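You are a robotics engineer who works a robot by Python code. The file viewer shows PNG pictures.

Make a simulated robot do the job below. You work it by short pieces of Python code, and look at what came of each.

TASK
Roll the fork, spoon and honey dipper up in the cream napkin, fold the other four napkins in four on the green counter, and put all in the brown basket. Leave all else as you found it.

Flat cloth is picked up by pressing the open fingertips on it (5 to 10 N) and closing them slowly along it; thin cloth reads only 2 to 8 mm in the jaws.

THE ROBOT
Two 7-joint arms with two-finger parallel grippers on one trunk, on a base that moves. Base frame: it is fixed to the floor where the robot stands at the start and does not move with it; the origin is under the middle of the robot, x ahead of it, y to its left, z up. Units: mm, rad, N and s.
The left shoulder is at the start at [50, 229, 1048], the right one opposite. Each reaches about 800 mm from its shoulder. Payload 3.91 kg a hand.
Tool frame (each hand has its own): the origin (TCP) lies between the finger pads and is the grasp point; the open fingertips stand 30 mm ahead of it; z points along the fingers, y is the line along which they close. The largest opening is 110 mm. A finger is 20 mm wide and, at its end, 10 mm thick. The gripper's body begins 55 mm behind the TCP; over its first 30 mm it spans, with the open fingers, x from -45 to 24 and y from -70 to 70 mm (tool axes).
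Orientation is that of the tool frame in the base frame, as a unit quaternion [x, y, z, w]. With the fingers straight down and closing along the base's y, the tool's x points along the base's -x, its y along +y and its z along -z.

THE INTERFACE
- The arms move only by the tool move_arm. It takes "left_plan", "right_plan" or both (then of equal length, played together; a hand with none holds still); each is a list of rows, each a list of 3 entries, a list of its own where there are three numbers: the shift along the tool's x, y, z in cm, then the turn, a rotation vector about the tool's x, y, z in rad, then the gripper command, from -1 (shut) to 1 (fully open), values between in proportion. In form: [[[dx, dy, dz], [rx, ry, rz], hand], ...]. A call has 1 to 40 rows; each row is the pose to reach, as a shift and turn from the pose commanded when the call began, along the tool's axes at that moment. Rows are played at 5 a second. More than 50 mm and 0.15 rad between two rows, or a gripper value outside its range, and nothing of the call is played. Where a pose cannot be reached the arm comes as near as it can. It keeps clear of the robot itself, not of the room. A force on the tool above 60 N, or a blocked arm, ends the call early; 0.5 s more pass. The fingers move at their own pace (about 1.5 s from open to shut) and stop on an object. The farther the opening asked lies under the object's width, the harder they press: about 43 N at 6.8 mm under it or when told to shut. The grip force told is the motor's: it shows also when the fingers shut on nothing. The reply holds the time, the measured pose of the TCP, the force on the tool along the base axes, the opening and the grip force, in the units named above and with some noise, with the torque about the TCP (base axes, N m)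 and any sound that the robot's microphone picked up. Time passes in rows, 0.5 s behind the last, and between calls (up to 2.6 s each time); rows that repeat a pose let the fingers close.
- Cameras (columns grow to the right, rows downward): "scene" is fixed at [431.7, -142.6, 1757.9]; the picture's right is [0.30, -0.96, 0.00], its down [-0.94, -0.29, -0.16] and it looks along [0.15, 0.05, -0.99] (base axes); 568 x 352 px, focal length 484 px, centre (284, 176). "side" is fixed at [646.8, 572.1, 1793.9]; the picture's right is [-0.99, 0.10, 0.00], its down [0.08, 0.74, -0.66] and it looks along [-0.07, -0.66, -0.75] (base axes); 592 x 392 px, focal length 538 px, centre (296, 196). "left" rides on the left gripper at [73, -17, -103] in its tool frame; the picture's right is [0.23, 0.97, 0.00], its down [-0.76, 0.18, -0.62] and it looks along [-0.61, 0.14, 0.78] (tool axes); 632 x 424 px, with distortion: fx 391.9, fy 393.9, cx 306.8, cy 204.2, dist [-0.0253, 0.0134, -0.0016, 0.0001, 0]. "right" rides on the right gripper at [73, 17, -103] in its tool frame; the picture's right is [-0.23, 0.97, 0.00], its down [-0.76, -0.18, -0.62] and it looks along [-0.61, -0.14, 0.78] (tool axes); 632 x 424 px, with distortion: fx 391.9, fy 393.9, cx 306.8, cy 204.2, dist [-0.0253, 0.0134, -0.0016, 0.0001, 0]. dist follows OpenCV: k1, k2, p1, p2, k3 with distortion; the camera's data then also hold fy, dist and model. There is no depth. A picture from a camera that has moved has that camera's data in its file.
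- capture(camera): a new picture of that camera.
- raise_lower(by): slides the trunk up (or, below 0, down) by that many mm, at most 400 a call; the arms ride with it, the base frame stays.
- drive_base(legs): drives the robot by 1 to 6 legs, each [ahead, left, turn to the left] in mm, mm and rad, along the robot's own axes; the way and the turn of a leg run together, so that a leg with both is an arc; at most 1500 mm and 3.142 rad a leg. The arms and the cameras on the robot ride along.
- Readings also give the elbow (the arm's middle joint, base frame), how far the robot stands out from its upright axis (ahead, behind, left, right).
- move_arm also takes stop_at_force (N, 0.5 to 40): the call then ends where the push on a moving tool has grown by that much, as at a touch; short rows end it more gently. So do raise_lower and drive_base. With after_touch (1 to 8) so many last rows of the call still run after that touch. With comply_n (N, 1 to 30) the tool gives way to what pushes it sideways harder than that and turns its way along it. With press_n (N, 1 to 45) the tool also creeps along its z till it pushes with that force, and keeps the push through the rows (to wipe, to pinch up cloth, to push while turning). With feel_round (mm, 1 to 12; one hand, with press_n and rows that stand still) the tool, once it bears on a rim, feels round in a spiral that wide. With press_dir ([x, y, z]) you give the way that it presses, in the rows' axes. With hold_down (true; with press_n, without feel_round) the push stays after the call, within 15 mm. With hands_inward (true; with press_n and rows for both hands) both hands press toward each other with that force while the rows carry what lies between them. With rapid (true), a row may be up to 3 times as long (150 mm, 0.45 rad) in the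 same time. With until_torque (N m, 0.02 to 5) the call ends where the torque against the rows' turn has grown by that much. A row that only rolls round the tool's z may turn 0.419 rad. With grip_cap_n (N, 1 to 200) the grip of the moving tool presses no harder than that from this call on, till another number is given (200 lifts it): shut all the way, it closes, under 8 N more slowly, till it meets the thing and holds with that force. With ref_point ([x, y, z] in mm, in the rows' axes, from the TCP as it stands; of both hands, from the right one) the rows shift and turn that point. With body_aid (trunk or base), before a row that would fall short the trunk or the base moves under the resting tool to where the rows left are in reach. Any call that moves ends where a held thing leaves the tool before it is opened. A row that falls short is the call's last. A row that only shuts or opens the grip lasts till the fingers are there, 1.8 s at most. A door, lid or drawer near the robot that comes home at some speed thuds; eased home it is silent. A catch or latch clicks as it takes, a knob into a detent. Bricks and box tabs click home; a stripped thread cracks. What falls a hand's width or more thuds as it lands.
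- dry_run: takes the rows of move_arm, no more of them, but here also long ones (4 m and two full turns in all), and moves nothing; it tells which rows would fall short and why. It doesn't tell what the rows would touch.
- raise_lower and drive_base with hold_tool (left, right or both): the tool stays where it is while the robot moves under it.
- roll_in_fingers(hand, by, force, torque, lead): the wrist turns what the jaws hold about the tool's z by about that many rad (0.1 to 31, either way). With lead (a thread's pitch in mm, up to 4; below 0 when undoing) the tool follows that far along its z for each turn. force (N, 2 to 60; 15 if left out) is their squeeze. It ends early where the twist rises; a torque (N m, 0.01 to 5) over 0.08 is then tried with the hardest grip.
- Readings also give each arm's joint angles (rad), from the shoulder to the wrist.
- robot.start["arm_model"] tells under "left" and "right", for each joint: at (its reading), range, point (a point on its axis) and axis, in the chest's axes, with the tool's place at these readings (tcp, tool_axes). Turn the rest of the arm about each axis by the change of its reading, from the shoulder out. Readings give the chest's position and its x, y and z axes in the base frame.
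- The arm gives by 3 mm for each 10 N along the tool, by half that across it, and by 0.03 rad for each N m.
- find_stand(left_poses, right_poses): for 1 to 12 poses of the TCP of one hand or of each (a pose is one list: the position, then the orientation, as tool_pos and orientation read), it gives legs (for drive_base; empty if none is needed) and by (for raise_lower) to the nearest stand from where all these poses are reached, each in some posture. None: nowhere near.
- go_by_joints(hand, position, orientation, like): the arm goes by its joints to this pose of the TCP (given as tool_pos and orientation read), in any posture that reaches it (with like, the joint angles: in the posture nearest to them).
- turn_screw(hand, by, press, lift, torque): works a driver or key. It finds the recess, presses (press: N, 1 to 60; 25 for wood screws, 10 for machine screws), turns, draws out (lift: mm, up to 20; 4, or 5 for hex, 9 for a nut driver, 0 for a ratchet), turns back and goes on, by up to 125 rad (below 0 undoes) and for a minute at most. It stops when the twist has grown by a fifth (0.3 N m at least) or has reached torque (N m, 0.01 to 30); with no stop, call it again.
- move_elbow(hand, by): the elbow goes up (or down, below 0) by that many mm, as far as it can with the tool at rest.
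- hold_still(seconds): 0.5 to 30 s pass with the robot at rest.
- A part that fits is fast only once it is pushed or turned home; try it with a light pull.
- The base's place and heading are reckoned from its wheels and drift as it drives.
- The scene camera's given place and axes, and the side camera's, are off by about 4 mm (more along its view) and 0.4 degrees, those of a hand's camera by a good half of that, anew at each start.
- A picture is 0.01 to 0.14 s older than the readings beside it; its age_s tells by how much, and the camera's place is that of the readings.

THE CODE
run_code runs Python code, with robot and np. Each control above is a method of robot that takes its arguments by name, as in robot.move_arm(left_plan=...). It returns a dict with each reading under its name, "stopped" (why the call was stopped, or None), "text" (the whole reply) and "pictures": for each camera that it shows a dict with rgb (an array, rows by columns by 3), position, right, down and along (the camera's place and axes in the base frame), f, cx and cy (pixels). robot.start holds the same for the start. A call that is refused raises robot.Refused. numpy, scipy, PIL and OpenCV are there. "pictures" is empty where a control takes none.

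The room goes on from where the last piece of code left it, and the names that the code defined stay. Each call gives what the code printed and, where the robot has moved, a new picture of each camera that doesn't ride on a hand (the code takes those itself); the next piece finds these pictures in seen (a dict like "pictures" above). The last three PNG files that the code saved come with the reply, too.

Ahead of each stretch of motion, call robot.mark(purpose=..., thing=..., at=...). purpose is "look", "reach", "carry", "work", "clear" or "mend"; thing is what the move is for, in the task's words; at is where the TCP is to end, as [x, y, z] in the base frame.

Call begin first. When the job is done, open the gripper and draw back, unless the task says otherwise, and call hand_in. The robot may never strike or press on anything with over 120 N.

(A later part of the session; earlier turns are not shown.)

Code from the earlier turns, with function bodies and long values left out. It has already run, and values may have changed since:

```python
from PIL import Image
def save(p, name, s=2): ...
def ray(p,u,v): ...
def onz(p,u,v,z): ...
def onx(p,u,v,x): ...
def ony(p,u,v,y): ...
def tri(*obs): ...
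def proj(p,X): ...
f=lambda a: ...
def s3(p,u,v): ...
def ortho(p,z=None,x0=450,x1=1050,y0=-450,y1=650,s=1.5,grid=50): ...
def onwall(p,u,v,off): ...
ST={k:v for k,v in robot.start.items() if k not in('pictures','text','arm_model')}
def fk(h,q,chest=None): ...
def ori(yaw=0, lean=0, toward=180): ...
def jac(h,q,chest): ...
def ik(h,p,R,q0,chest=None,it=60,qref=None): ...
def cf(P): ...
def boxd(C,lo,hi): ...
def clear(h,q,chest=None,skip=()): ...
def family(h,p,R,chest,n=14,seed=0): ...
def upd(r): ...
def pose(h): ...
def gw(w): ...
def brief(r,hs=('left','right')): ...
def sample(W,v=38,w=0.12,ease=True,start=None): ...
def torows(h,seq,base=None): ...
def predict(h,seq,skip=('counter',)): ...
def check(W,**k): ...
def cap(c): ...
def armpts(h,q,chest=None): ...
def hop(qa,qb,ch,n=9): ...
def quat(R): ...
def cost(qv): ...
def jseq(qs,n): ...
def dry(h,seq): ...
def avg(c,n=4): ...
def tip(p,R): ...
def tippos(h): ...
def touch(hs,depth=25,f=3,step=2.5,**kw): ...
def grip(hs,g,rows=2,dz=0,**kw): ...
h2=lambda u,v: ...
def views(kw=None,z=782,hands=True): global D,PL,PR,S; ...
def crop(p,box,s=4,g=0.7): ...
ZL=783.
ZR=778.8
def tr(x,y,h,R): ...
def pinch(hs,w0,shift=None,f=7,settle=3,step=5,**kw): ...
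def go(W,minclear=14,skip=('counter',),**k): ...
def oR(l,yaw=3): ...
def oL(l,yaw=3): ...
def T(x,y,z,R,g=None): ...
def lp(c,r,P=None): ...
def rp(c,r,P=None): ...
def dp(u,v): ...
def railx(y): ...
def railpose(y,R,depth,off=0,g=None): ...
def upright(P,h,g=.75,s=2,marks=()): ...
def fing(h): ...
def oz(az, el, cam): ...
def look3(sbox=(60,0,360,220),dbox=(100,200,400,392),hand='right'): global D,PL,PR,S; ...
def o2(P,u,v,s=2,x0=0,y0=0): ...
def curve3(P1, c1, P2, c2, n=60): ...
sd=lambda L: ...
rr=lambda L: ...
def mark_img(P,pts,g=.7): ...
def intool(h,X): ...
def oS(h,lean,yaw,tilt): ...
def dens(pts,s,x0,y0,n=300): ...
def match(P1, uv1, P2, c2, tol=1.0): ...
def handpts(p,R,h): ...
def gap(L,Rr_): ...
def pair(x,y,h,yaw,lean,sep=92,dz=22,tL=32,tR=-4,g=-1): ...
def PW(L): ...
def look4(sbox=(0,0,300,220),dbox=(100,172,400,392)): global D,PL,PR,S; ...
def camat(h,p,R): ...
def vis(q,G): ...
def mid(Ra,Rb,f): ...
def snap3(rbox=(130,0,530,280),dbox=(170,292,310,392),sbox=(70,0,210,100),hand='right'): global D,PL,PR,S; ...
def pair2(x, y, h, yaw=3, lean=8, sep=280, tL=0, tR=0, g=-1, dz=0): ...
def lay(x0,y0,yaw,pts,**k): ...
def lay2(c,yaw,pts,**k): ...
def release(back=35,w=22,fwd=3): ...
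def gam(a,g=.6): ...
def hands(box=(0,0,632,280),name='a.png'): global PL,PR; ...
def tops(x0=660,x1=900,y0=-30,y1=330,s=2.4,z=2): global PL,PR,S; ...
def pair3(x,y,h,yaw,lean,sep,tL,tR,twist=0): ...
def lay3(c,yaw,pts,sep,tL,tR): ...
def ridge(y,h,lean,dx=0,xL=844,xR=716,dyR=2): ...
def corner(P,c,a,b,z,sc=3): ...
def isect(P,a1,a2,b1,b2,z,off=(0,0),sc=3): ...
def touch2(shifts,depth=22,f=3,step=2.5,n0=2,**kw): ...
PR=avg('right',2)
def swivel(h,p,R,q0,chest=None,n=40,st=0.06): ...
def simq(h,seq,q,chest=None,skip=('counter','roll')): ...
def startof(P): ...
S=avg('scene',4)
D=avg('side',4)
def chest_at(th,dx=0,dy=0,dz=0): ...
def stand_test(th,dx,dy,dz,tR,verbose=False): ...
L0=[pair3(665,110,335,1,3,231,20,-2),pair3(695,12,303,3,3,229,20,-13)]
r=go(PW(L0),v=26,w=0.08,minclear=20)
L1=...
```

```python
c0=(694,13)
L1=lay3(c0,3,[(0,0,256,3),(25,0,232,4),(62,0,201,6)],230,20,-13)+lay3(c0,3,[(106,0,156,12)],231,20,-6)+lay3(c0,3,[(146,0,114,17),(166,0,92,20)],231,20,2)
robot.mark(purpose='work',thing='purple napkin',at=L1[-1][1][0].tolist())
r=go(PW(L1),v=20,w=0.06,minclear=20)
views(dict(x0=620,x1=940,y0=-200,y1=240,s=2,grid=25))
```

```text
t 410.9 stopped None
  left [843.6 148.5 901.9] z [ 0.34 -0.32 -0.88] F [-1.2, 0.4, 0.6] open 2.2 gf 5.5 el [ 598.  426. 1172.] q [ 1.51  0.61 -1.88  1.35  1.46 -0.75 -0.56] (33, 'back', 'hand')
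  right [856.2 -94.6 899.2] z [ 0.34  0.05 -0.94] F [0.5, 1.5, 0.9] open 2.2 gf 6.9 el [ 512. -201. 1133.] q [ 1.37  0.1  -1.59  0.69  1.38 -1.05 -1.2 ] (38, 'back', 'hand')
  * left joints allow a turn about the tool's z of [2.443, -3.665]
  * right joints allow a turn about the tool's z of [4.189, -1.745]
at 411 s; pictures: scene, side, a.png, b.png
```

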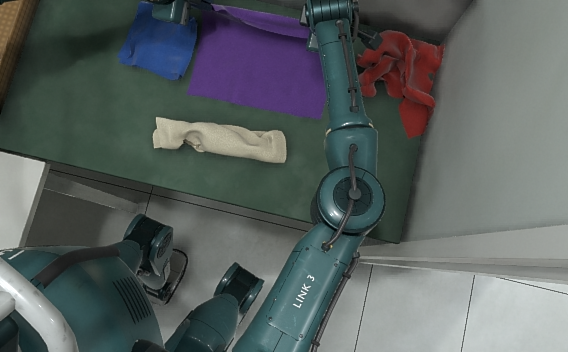

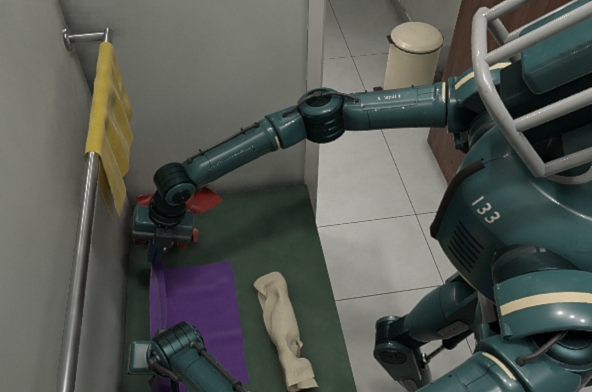

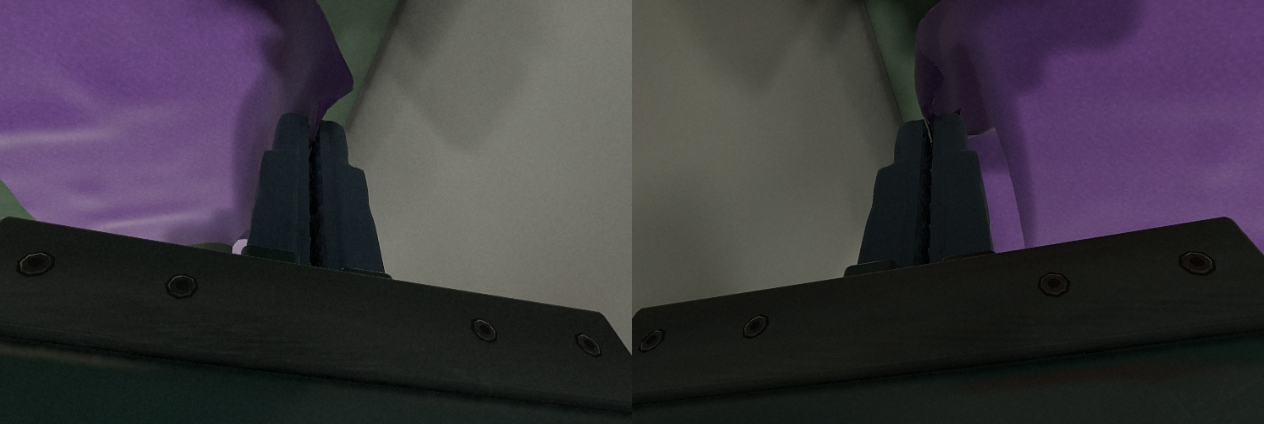

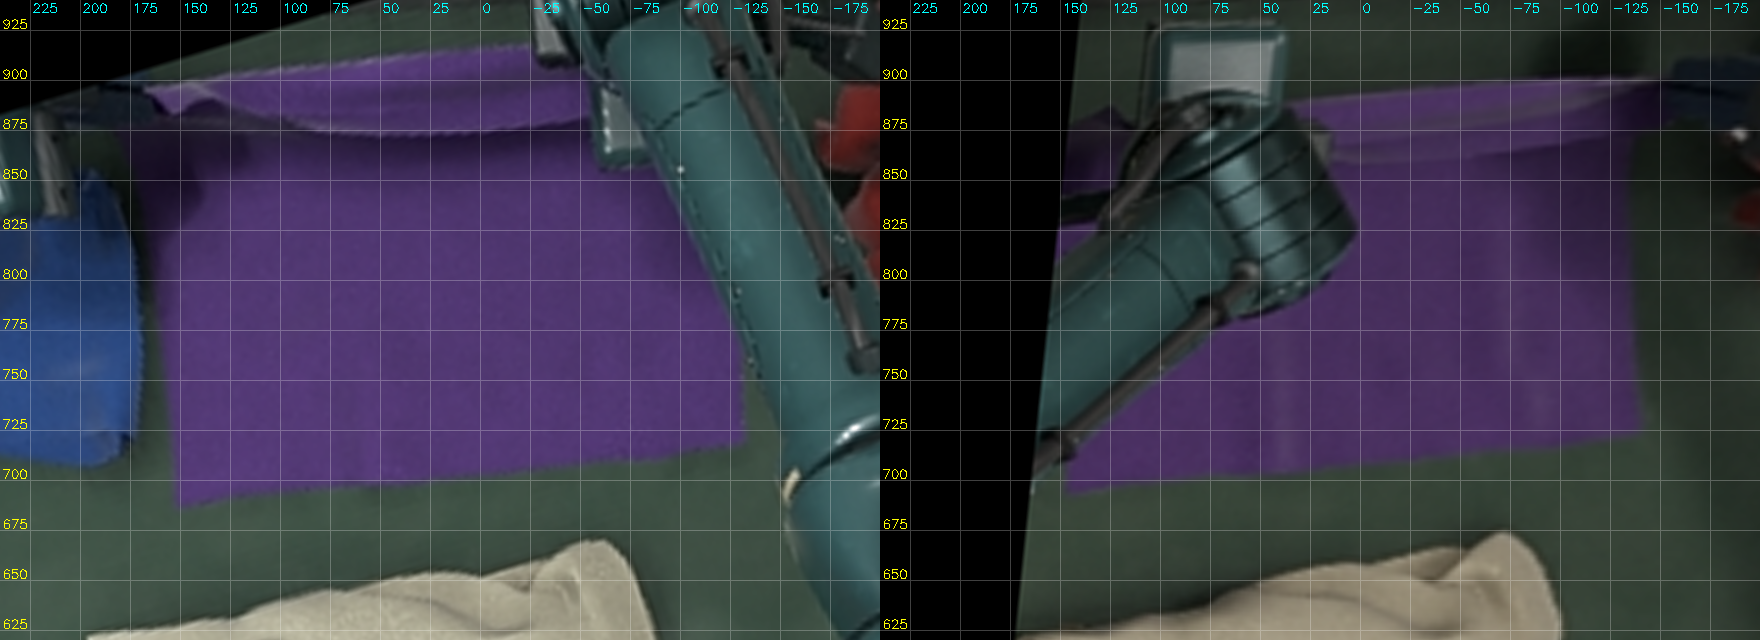

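```python
L2=lay3((705,6),6,[(125,0,90,14),(92,0,74,8),(66,0,47,3),(51,0,10,0)],228,20,8)
S_=check(PW(L2),v=20,w=0.06)
robot.mark(purpose='work',thing='purple napkin',at=L2[-1][1][0].tolist())
r=go(PW(L2),v=20,w=0.06,skip=('counter','roll'),minclear=20)
views(dict(x0=620,x1=940,y0=-200,y1=240,s=2,grid=25));hands()
```

```text
left 10 rows {'clear': (37, 'back', 'hand', 0), 'ikerr': np.float64(0.1), 'lim': np.float64(0.68), 'q': [1.36, 0.61, -1.89, 1.43, 1.63, -0.8, -0.49], 'el': [592.0, 427.0, 1133.0]}
right 10 rows {'clear': (39, 'back', 'hand', 0), 'ikerr': np.float64(0.0), 'lim': np.float64(0.51), 'q': [1.24, 0.17, -1.57, 0.71, 1.54, -1.25, -1.35], 'el': [496.0, -218.0, 1094.0]}
dry: every row is in reach
t 413.8 stopped None
  left [742.3 134.6 821.9] z [ 0.04 -0.35 -0.94] F [-0.4, -0.8, 1.3] open 2.2 gf 5.9 el [ 591.  429. 1132.] q [ 1.35  0.61 -1.88  1.44  1.62 -0.8  -0.49] (52, 'roll', 'hand')
  right [ 768.1 -105.3  819.2] z [-0.01  0.14 -0.99] F [0.3, 1.2, 2.6] open 2.2 gf 7.0 el [ 496. -218. 1095.] q [ 1.24  0.17 -1.58  0.72  1.55 -1.25 -1.34] (68, 'roll', 'hand')
  * left joints allow a turn about the tool's z of [2.443, -3.491]
  * right joints allow a turn about the tool's z of [4.363, -1.571]
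at 414 s; pictures: scene, side, b.png, a.png
```

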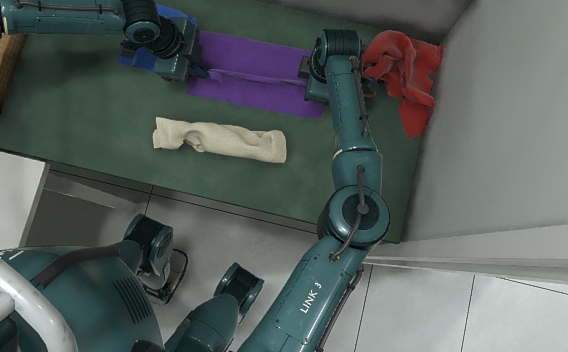

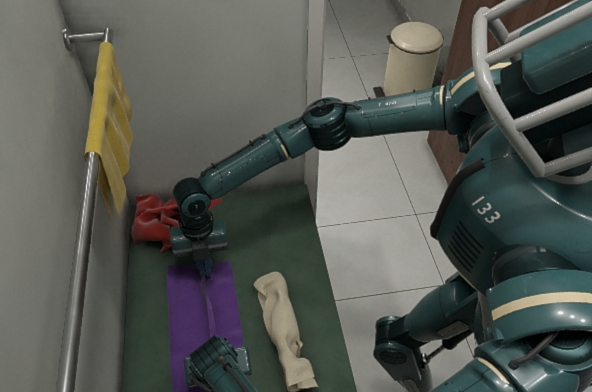

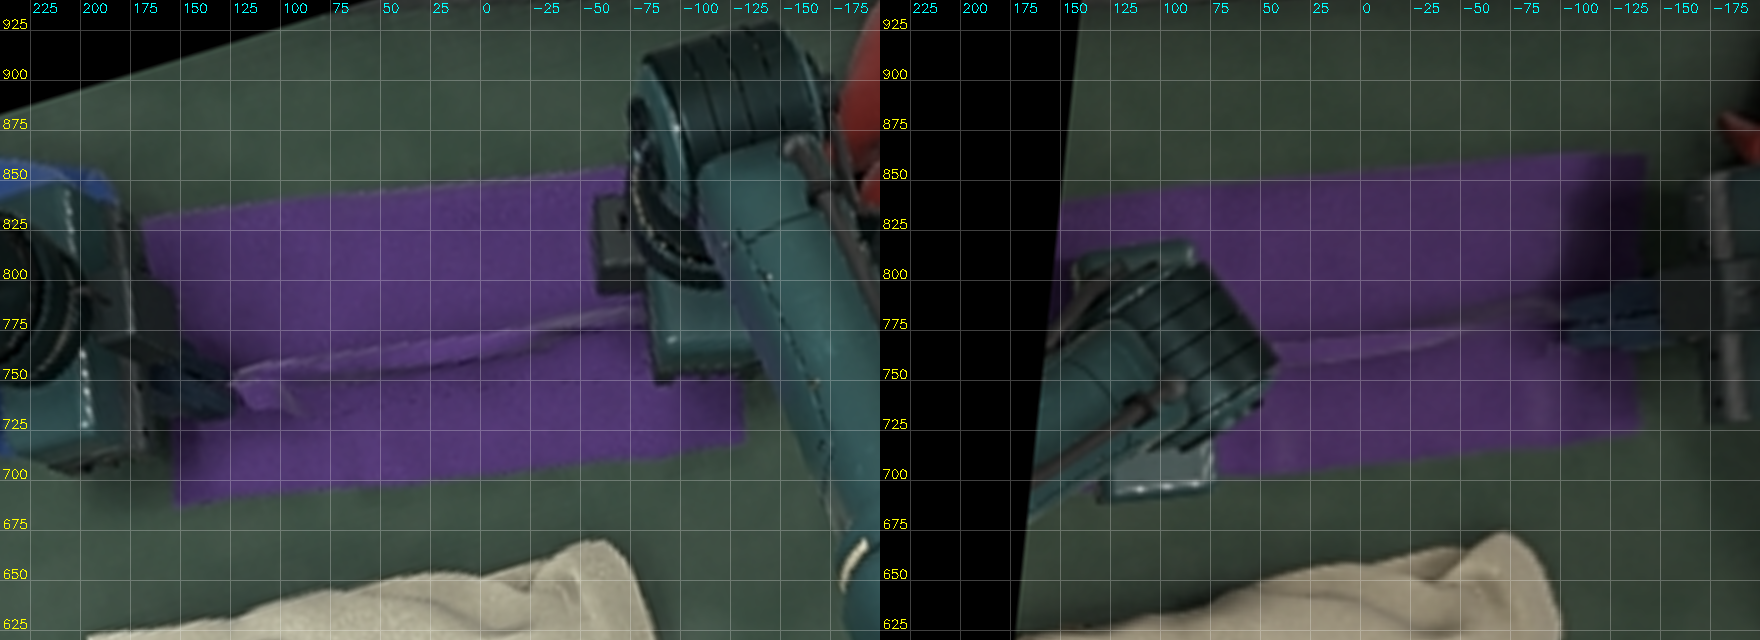

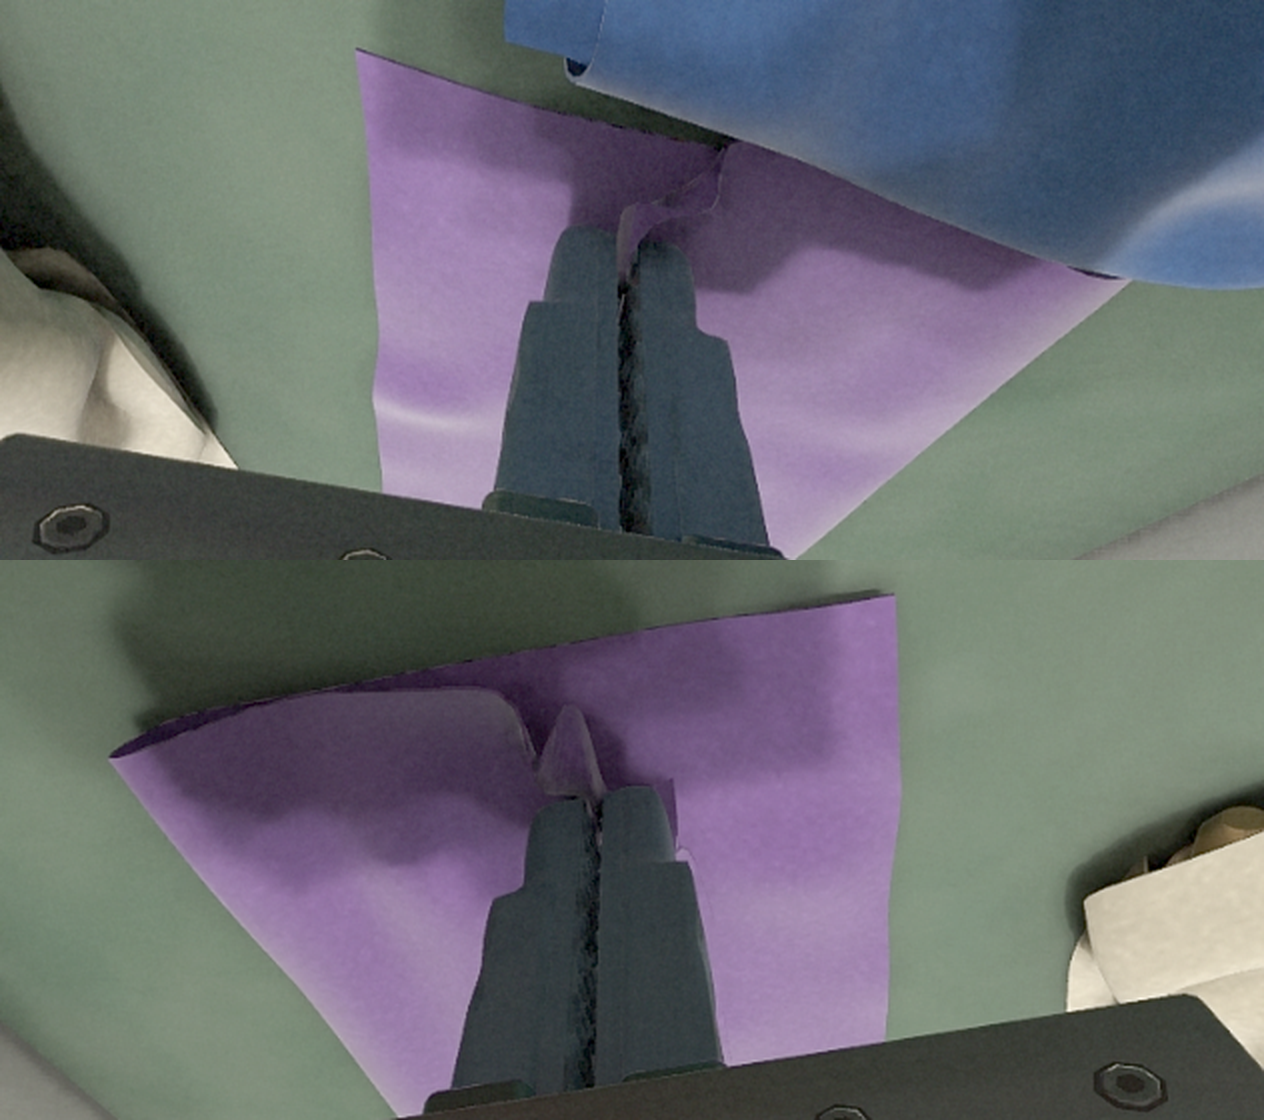

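```python
PL=avg('left',3);PR=avg('right',3)
Image.fromarray(np.concatenate([gam(ortho(PL,ZL+1,x0=670,x1=880,y0=40,y1=200,s=5,grid=10)),gam(ortho(PR,ZR+1,x0=670,x1=880,y0=-170,y1=-10,s=5,grid=10))],1)).save('a.png')
print(onz(PR,895/2,(595-560)/2,ZR+1),onz(PR,110/2,(757-560)/2,ZR+5),onz(PL,357/2,48/2,ZL+1),onz(PL,1131/2,281/2,ZL+5))
```

```text
[ 717.09770694 -137.66153983  779.8       ] [ 855.76159131 -130.35809325  783.8       ] [691.55207741 150.6171155  784.        ] [834.86685385 157.50565593 788.        ]
at 414 s; pictures: a.png
```

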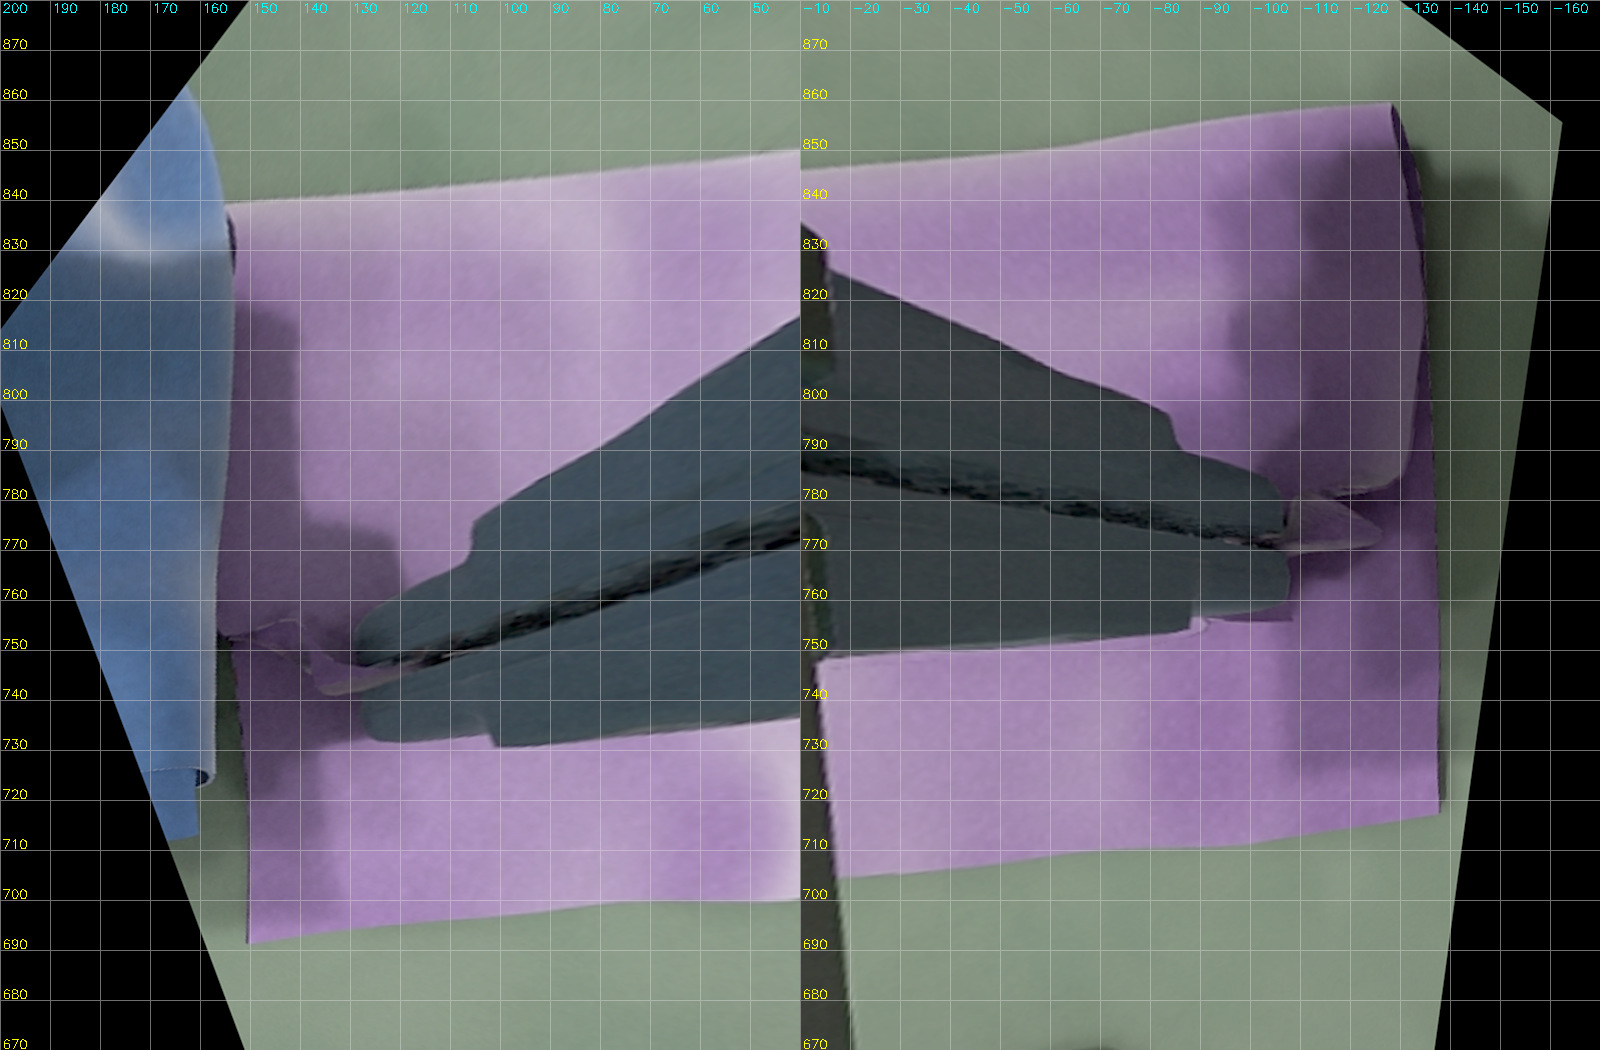

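```python
L2=lay3((704,6.5),7.2,[(68,-2,42,2),(98,-2,72,6),(132,-3,86,10),(106,-2,70,6),(83,-2,42,2),(71,-2,10,0)],228,20,8)
robot.mark(purpose='work',thing='purple napkin',at=L2[-1][1][0].tolist())
r=go(PW(L2),v=22,w=0.06,skip=('counter','roll'),minclear=20)
PL=avg('left',3);PR=avg('right',3)
Image.fromarray(np.concatenate([gam(ortho(PL,ZL+1,x0=670,x1=880,y0=40,y1=200,s=5,grid=10)),gam(ortho(PR,ZR+1,x0=670,x1=880,y0=-170,y1=-10,s=5,grid=10))],1)).save('a.png')
```

```text
t 416.6 stopped None
  left [759.2 136.6 820.6] z [ 0.04 -0.34 -0.94] F [-0.4, 0.3, 0.9] open 2.2 gf 5.9 el [ 593.  421. 1129.] q [ 1.35  0.58 -1.86  1.35  1.66 -0.82 -0.54] (52, 'roll', 'hand')
  right [ 789.2 -104.3  819.1] z [-0.02  0.14 -0.99] F [0.6, 0.4, 2.7] open 2.2 gf 6.7 el [ 508. -167. 1096.] q [ 1.24  0.   -1.54  0.38  1.56 -1.28 -1.54] (68, 'roll', 'hand')
  * left joints allow a turn about the tool's z of [2.443, -3.84]
  * right joints allow a turn about the tool's z of [4.538, -1.396]
at 417 s; pictures: scene, side, a.png
```

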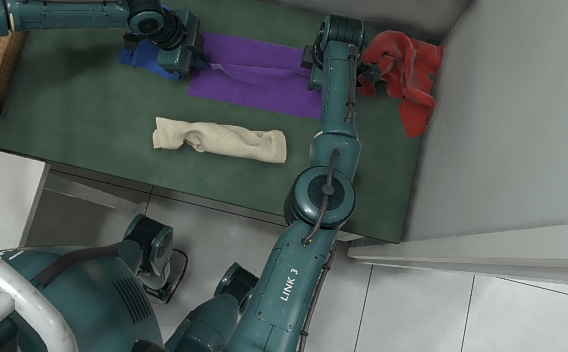

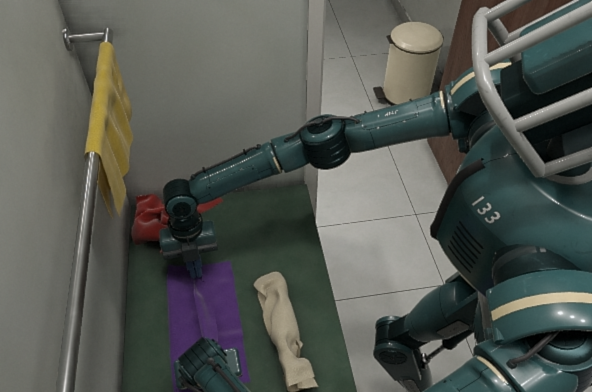

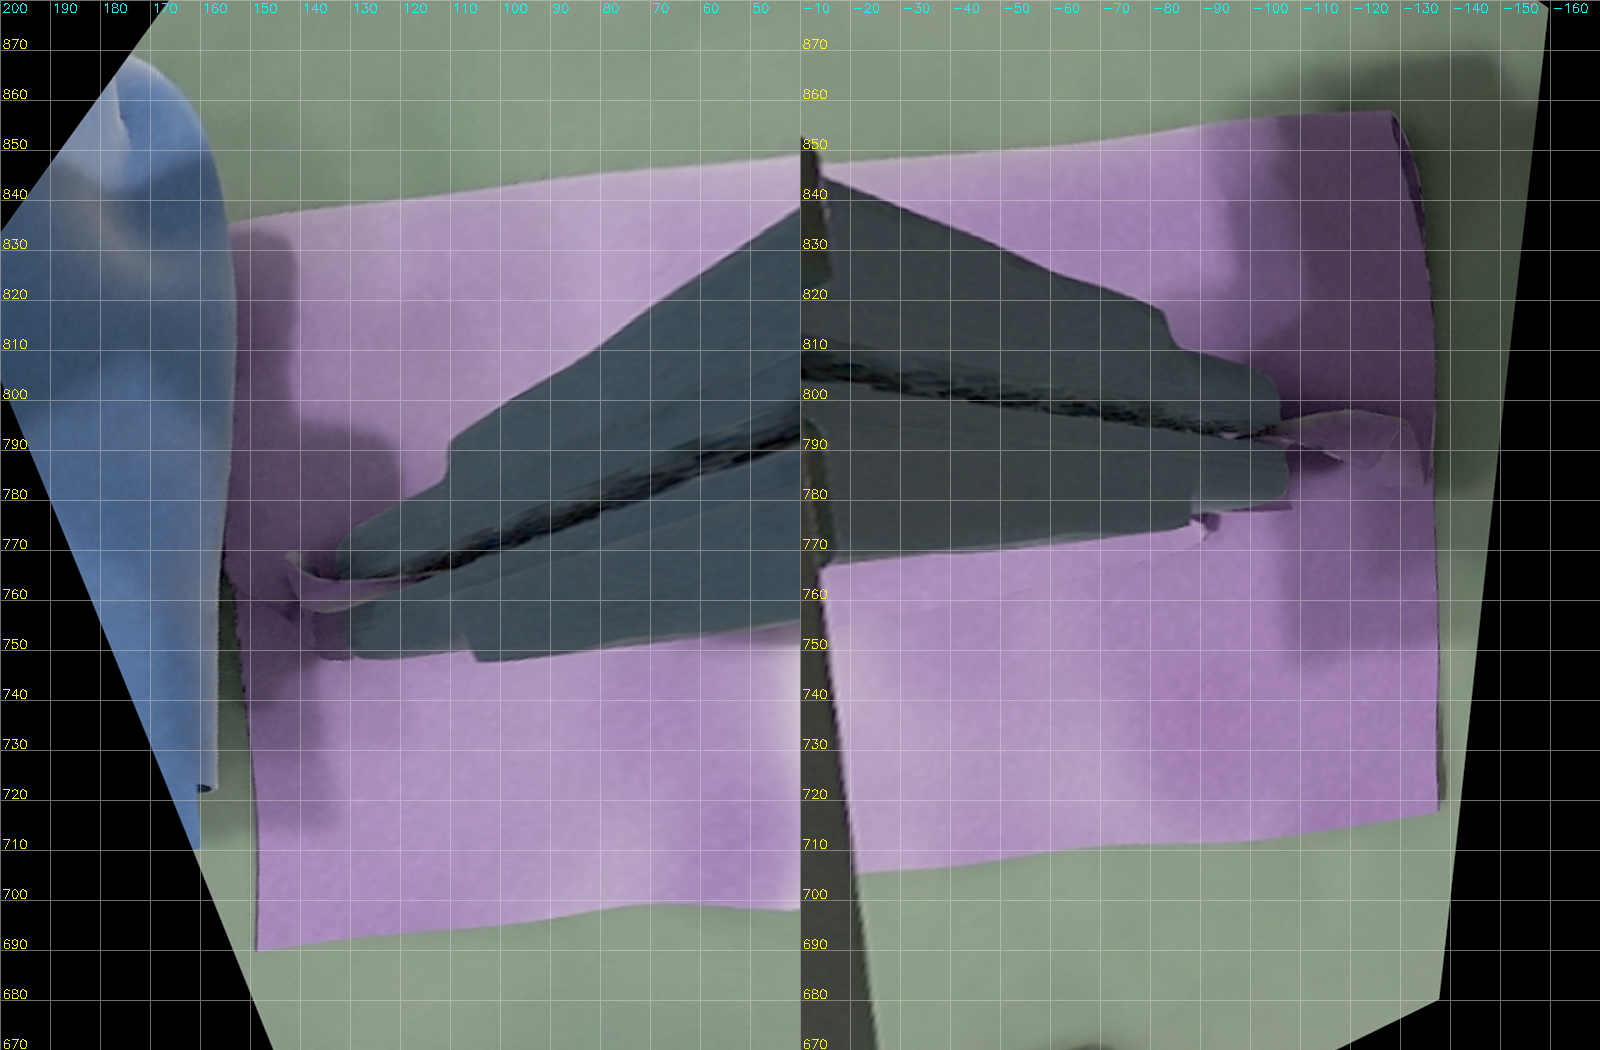

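```python
L2=lay3((704,6.5),6,[(84,-1,50,3),(113,-1,88,8),(143,-2,104,14),(159,-2,93,18),(169,-2,79,20)],229,20,3)+lay3((704,6.5),6.5,[(136,-1,78,14),(102,-1,62,8),(81,-1,38,3),(69,-1,10,0)],228,20,8)
S_=check(PW(L2),v=22,w=0.07)
robot.mark(purpose='mend',thing='purple napkin',at=L2[-1][1][0].tolist())
r=go(PW(L2),v=22,w=0.07,skip=('counter','roll'),minclear=15)
def ends(yl=120,yr=-90,x0=670,x1=880):
    global PL,PR
    PL=avg('left',3);PR=avg('right',3)
    Image.fromarray(np.concatenate([gam(ortho(PL,ZL+1,x0=x0,x1=x1,y0=yl-80,y1=yl+80,s=5,grid=10)),gam(ortho(PR,ZR+1,x0=x0,x1=x1,y0=yr-80,y1=yr+80,s=5,grid=10))],1)).save('a.png')
ends()
```

```text
left 16 rows {'clear': (31, 'back', 'hand', 7), 'ikerr': np.float64(0.1), 'lim': np.float64(0.69), 'q': [1.35, 0.59, -1.86, 1.36, 1.66, -0.82, -0.55], 'el': [593.0, 422.0, 1129.0]}
right 16 rows {'clear': (20, 'back', 'hand', 7), 'ikerr': np.float64(0.1), 'lim': np.float64(0.16), 'q': [1.24, 0.04, -1.54, 0.45, 1.55, -1.27, -1.49], 'el': [506.0, -178.0, 1095.0]}
dry: every row is in reach
t 420.4 stopped None
  left [759.4 136.7 821.9] z [ 0.04 -0.34 -0.94] F [-0.2, -0.6, 1.3] open 2.2 gf 5.9 el [ 592.  423. 1127.] q [ 1.34  0.59 -1.84  1.36  1.65 -0.83 -0.55] (53, 'roll', 'hand')
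  right [ 786.1 -103.4  817.9] z [-0.02  0.14 -0.99] F [0.3, 1.6, 1.8] open 2.2 gf 6.7 el [ 506. -177. 1095.] q [ 1.24  0.03 -1.56  0.45  1.57 -1.27 -1.49] (67, 'roll', 'hand')
  * left joints allow a turn about the tool's z of [2.443, -3.84]
  * right joints allow a turn about the tool's z of [4.363, -1.396]
at 420 s; pictures: scene, side, a.png
```

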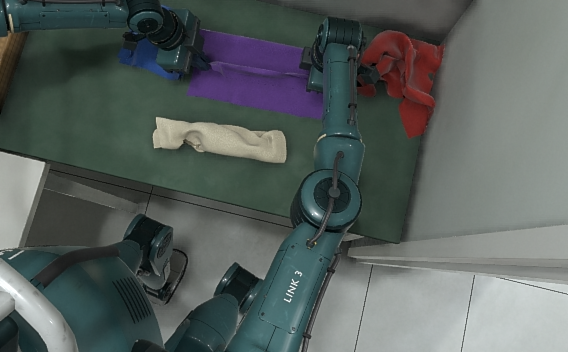

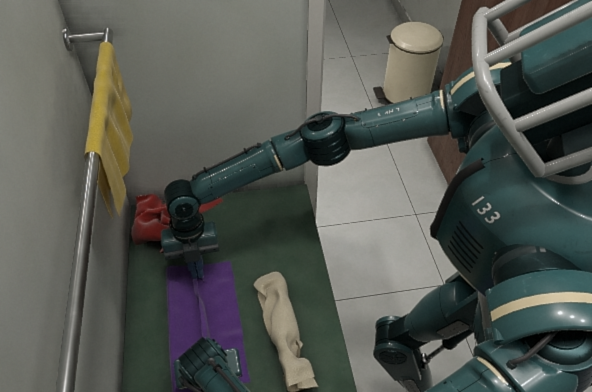

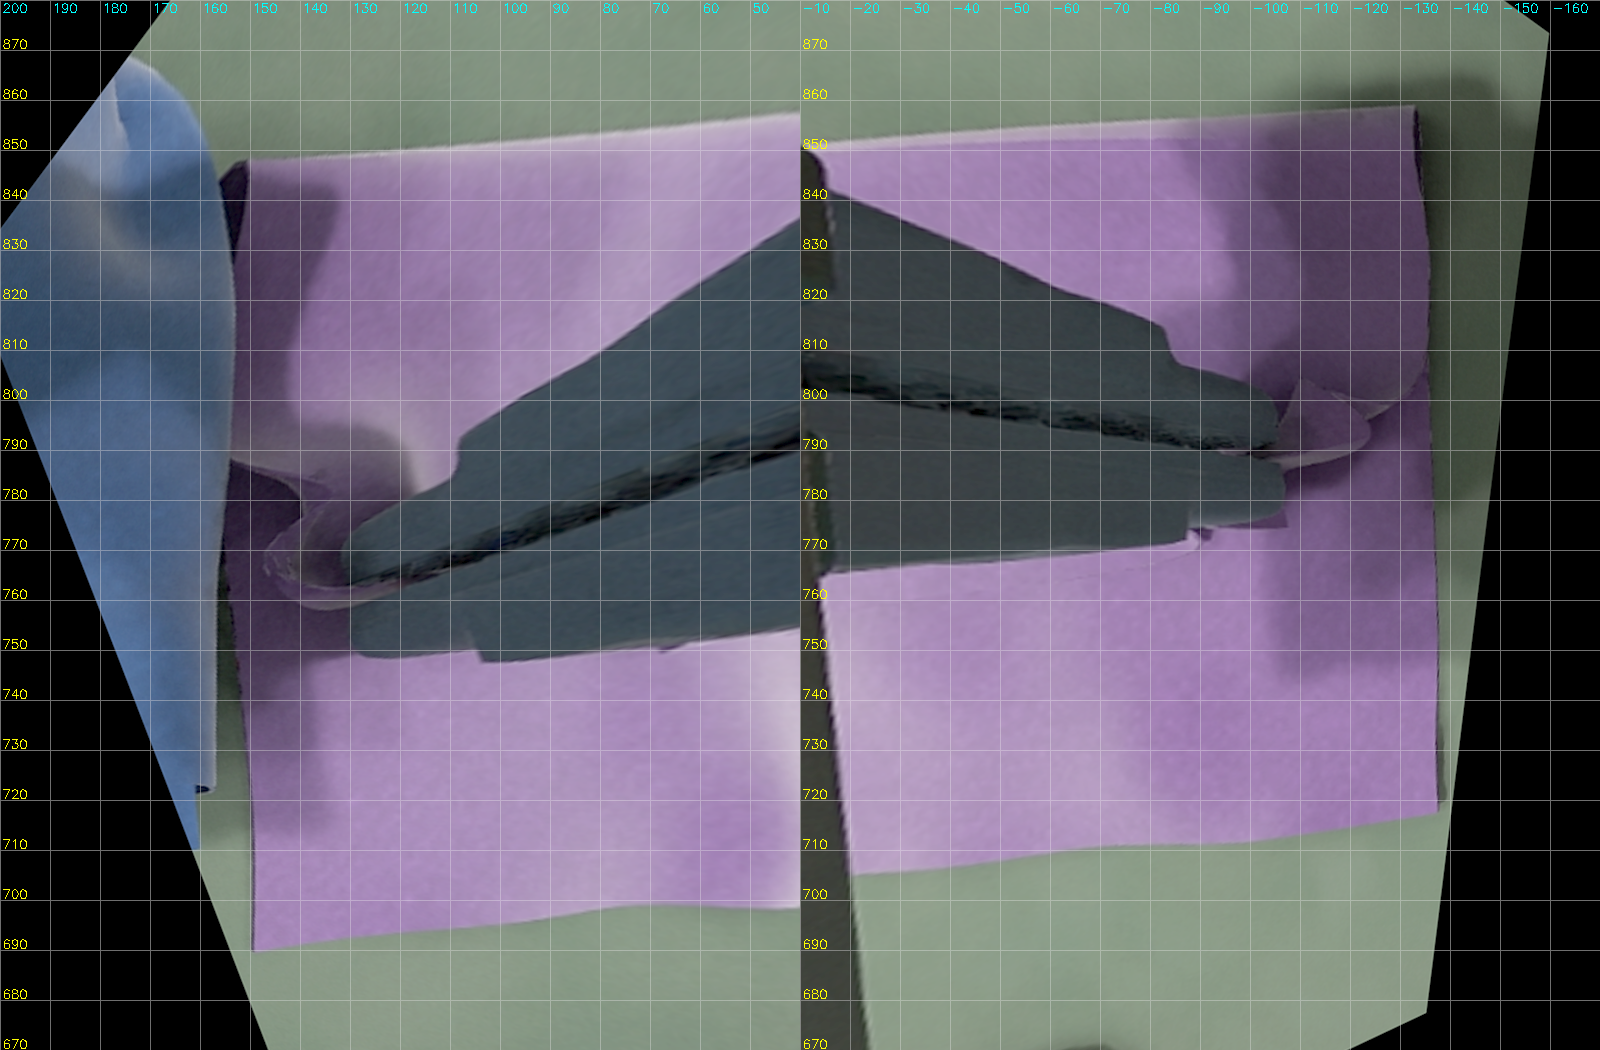

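```python
pl,Rl=pose('left');pr_,Rr=pose('right')
robot.mark(purpose='clear',thing='purple napkin',at=(pr_+[0,0,70]).tolist())
W={'left':[(pl+[-3,0,3],Rl,gw(44)),(pl+[-9,6,32],Rl,gw(48)),(pl+[5,5,75],oS('left',4,-12,10),gw(48))],'right':[(pr_+[-3,0,3],Rr,gw(44)),(pr_+[-9,-3,32],Rr,gw(48)),(pr_+[-28,5,75],oS('right',0,-10,8),gw(48))]}
go(W,v=[3,15,30],skip=('counter','roll'));
tops(y0=-170,y1=190);hands(name='c.png')
```

```text
t 423.0 stopped None
  left [764.5 142.2 896.2] z [ 0.03 -0.18 -0.98] F [-0.4, 0.0, 0.3] open 46.2 gf 0.3 el [ 602.  415. 1176.] q [ 1.53  0.57 -1.86  1.42  1.66 -1.09 -0.75] (91, 'back', 'hand')
  right [758.8 -98.9 893.1] z [ 0.02  0.13 -0.99] F [0.4, 0.3, 1.0] open 47.1 gf 0.0 el [ 491. -259. 1132.] q [ 1.36  0.31 -1.58  1.03  1.54 -1.32 -0.88] (42, 'frame', 'upper')
  * left joints allow a turn about the tool's z of [2.094, -4.014]
  * right joints allow a turn about the tool's z of [3.84, -2.094]
at 423 s; pictures: scene, side, a.png, b.png, c.png
```

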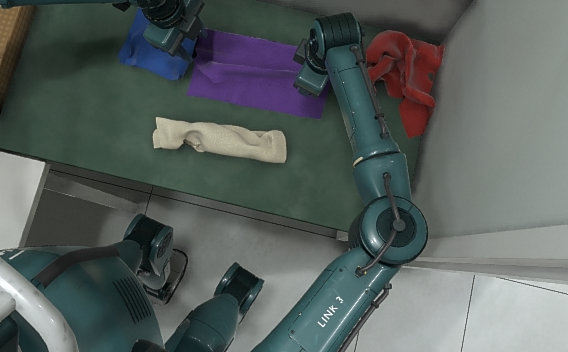

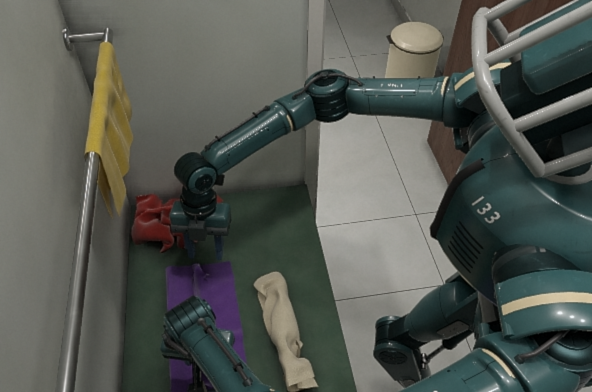

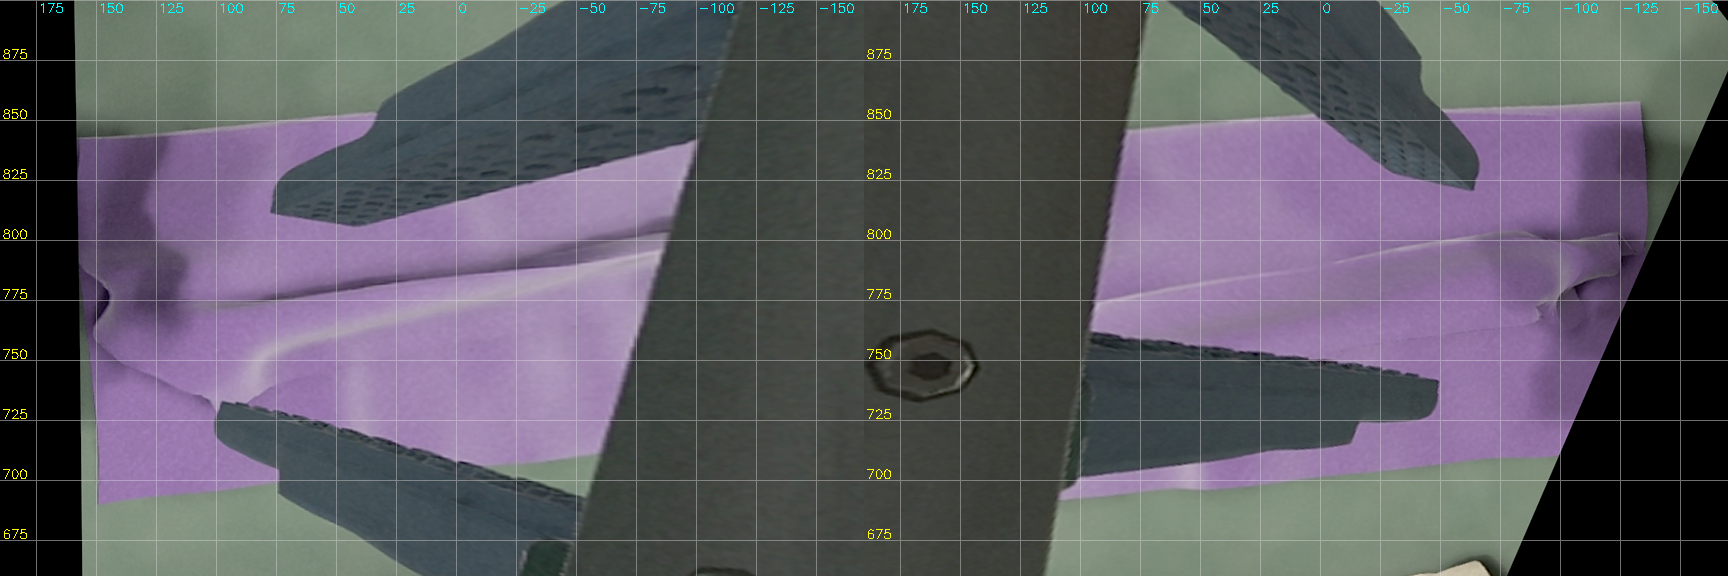

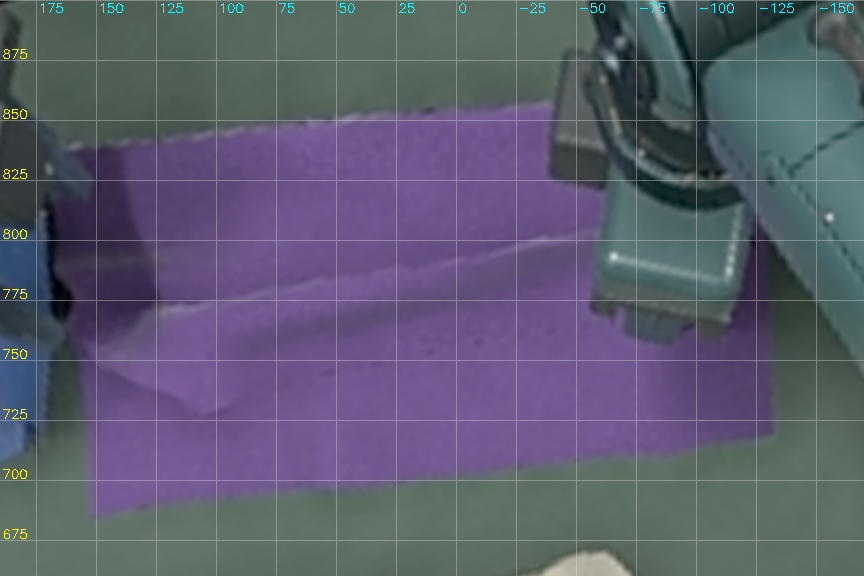

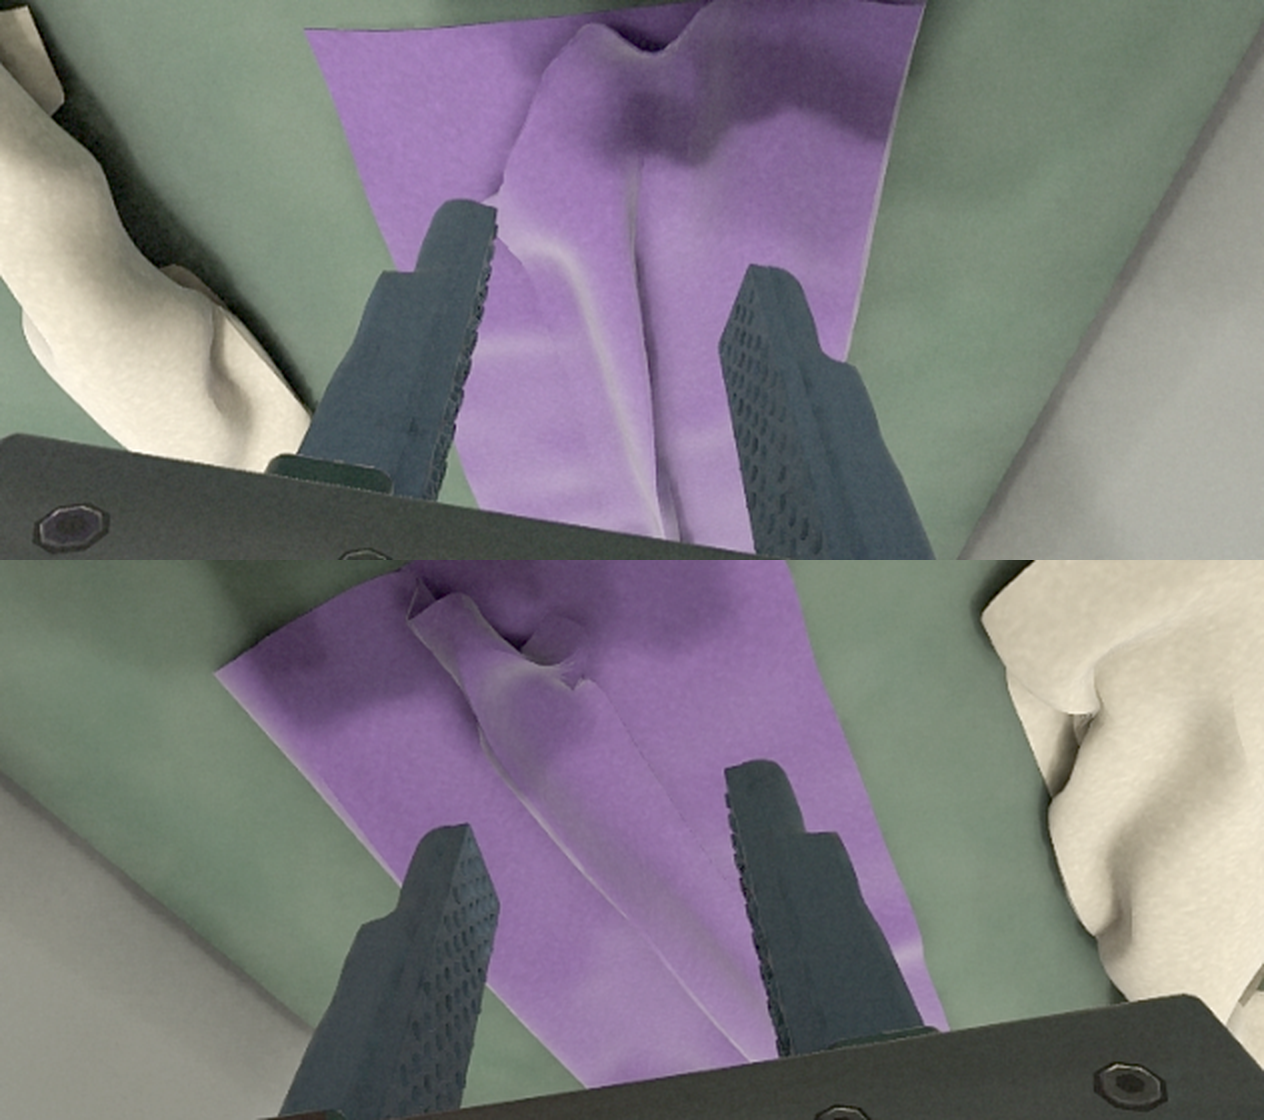

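```python
PL=avg('left',5);PR=avg('right',5)
def enh(a,lo=1,hi=99):
    g=a.astype(float);l,h_=np.percentile(g,lo),np.percentile(g,hi);return np.clip((g-l)/(h_-l)*255,0,255).astype(np.uint8)
Image.fromarray(enh(crop(PL,(200,0,400,200),6,.6))).save('a.png');Image.fromarray(enh(crop(PR,(180,0,380,200),6,.6))).save('b.png')
```

```text
at 423 s; pictures: a.png, b.png
```

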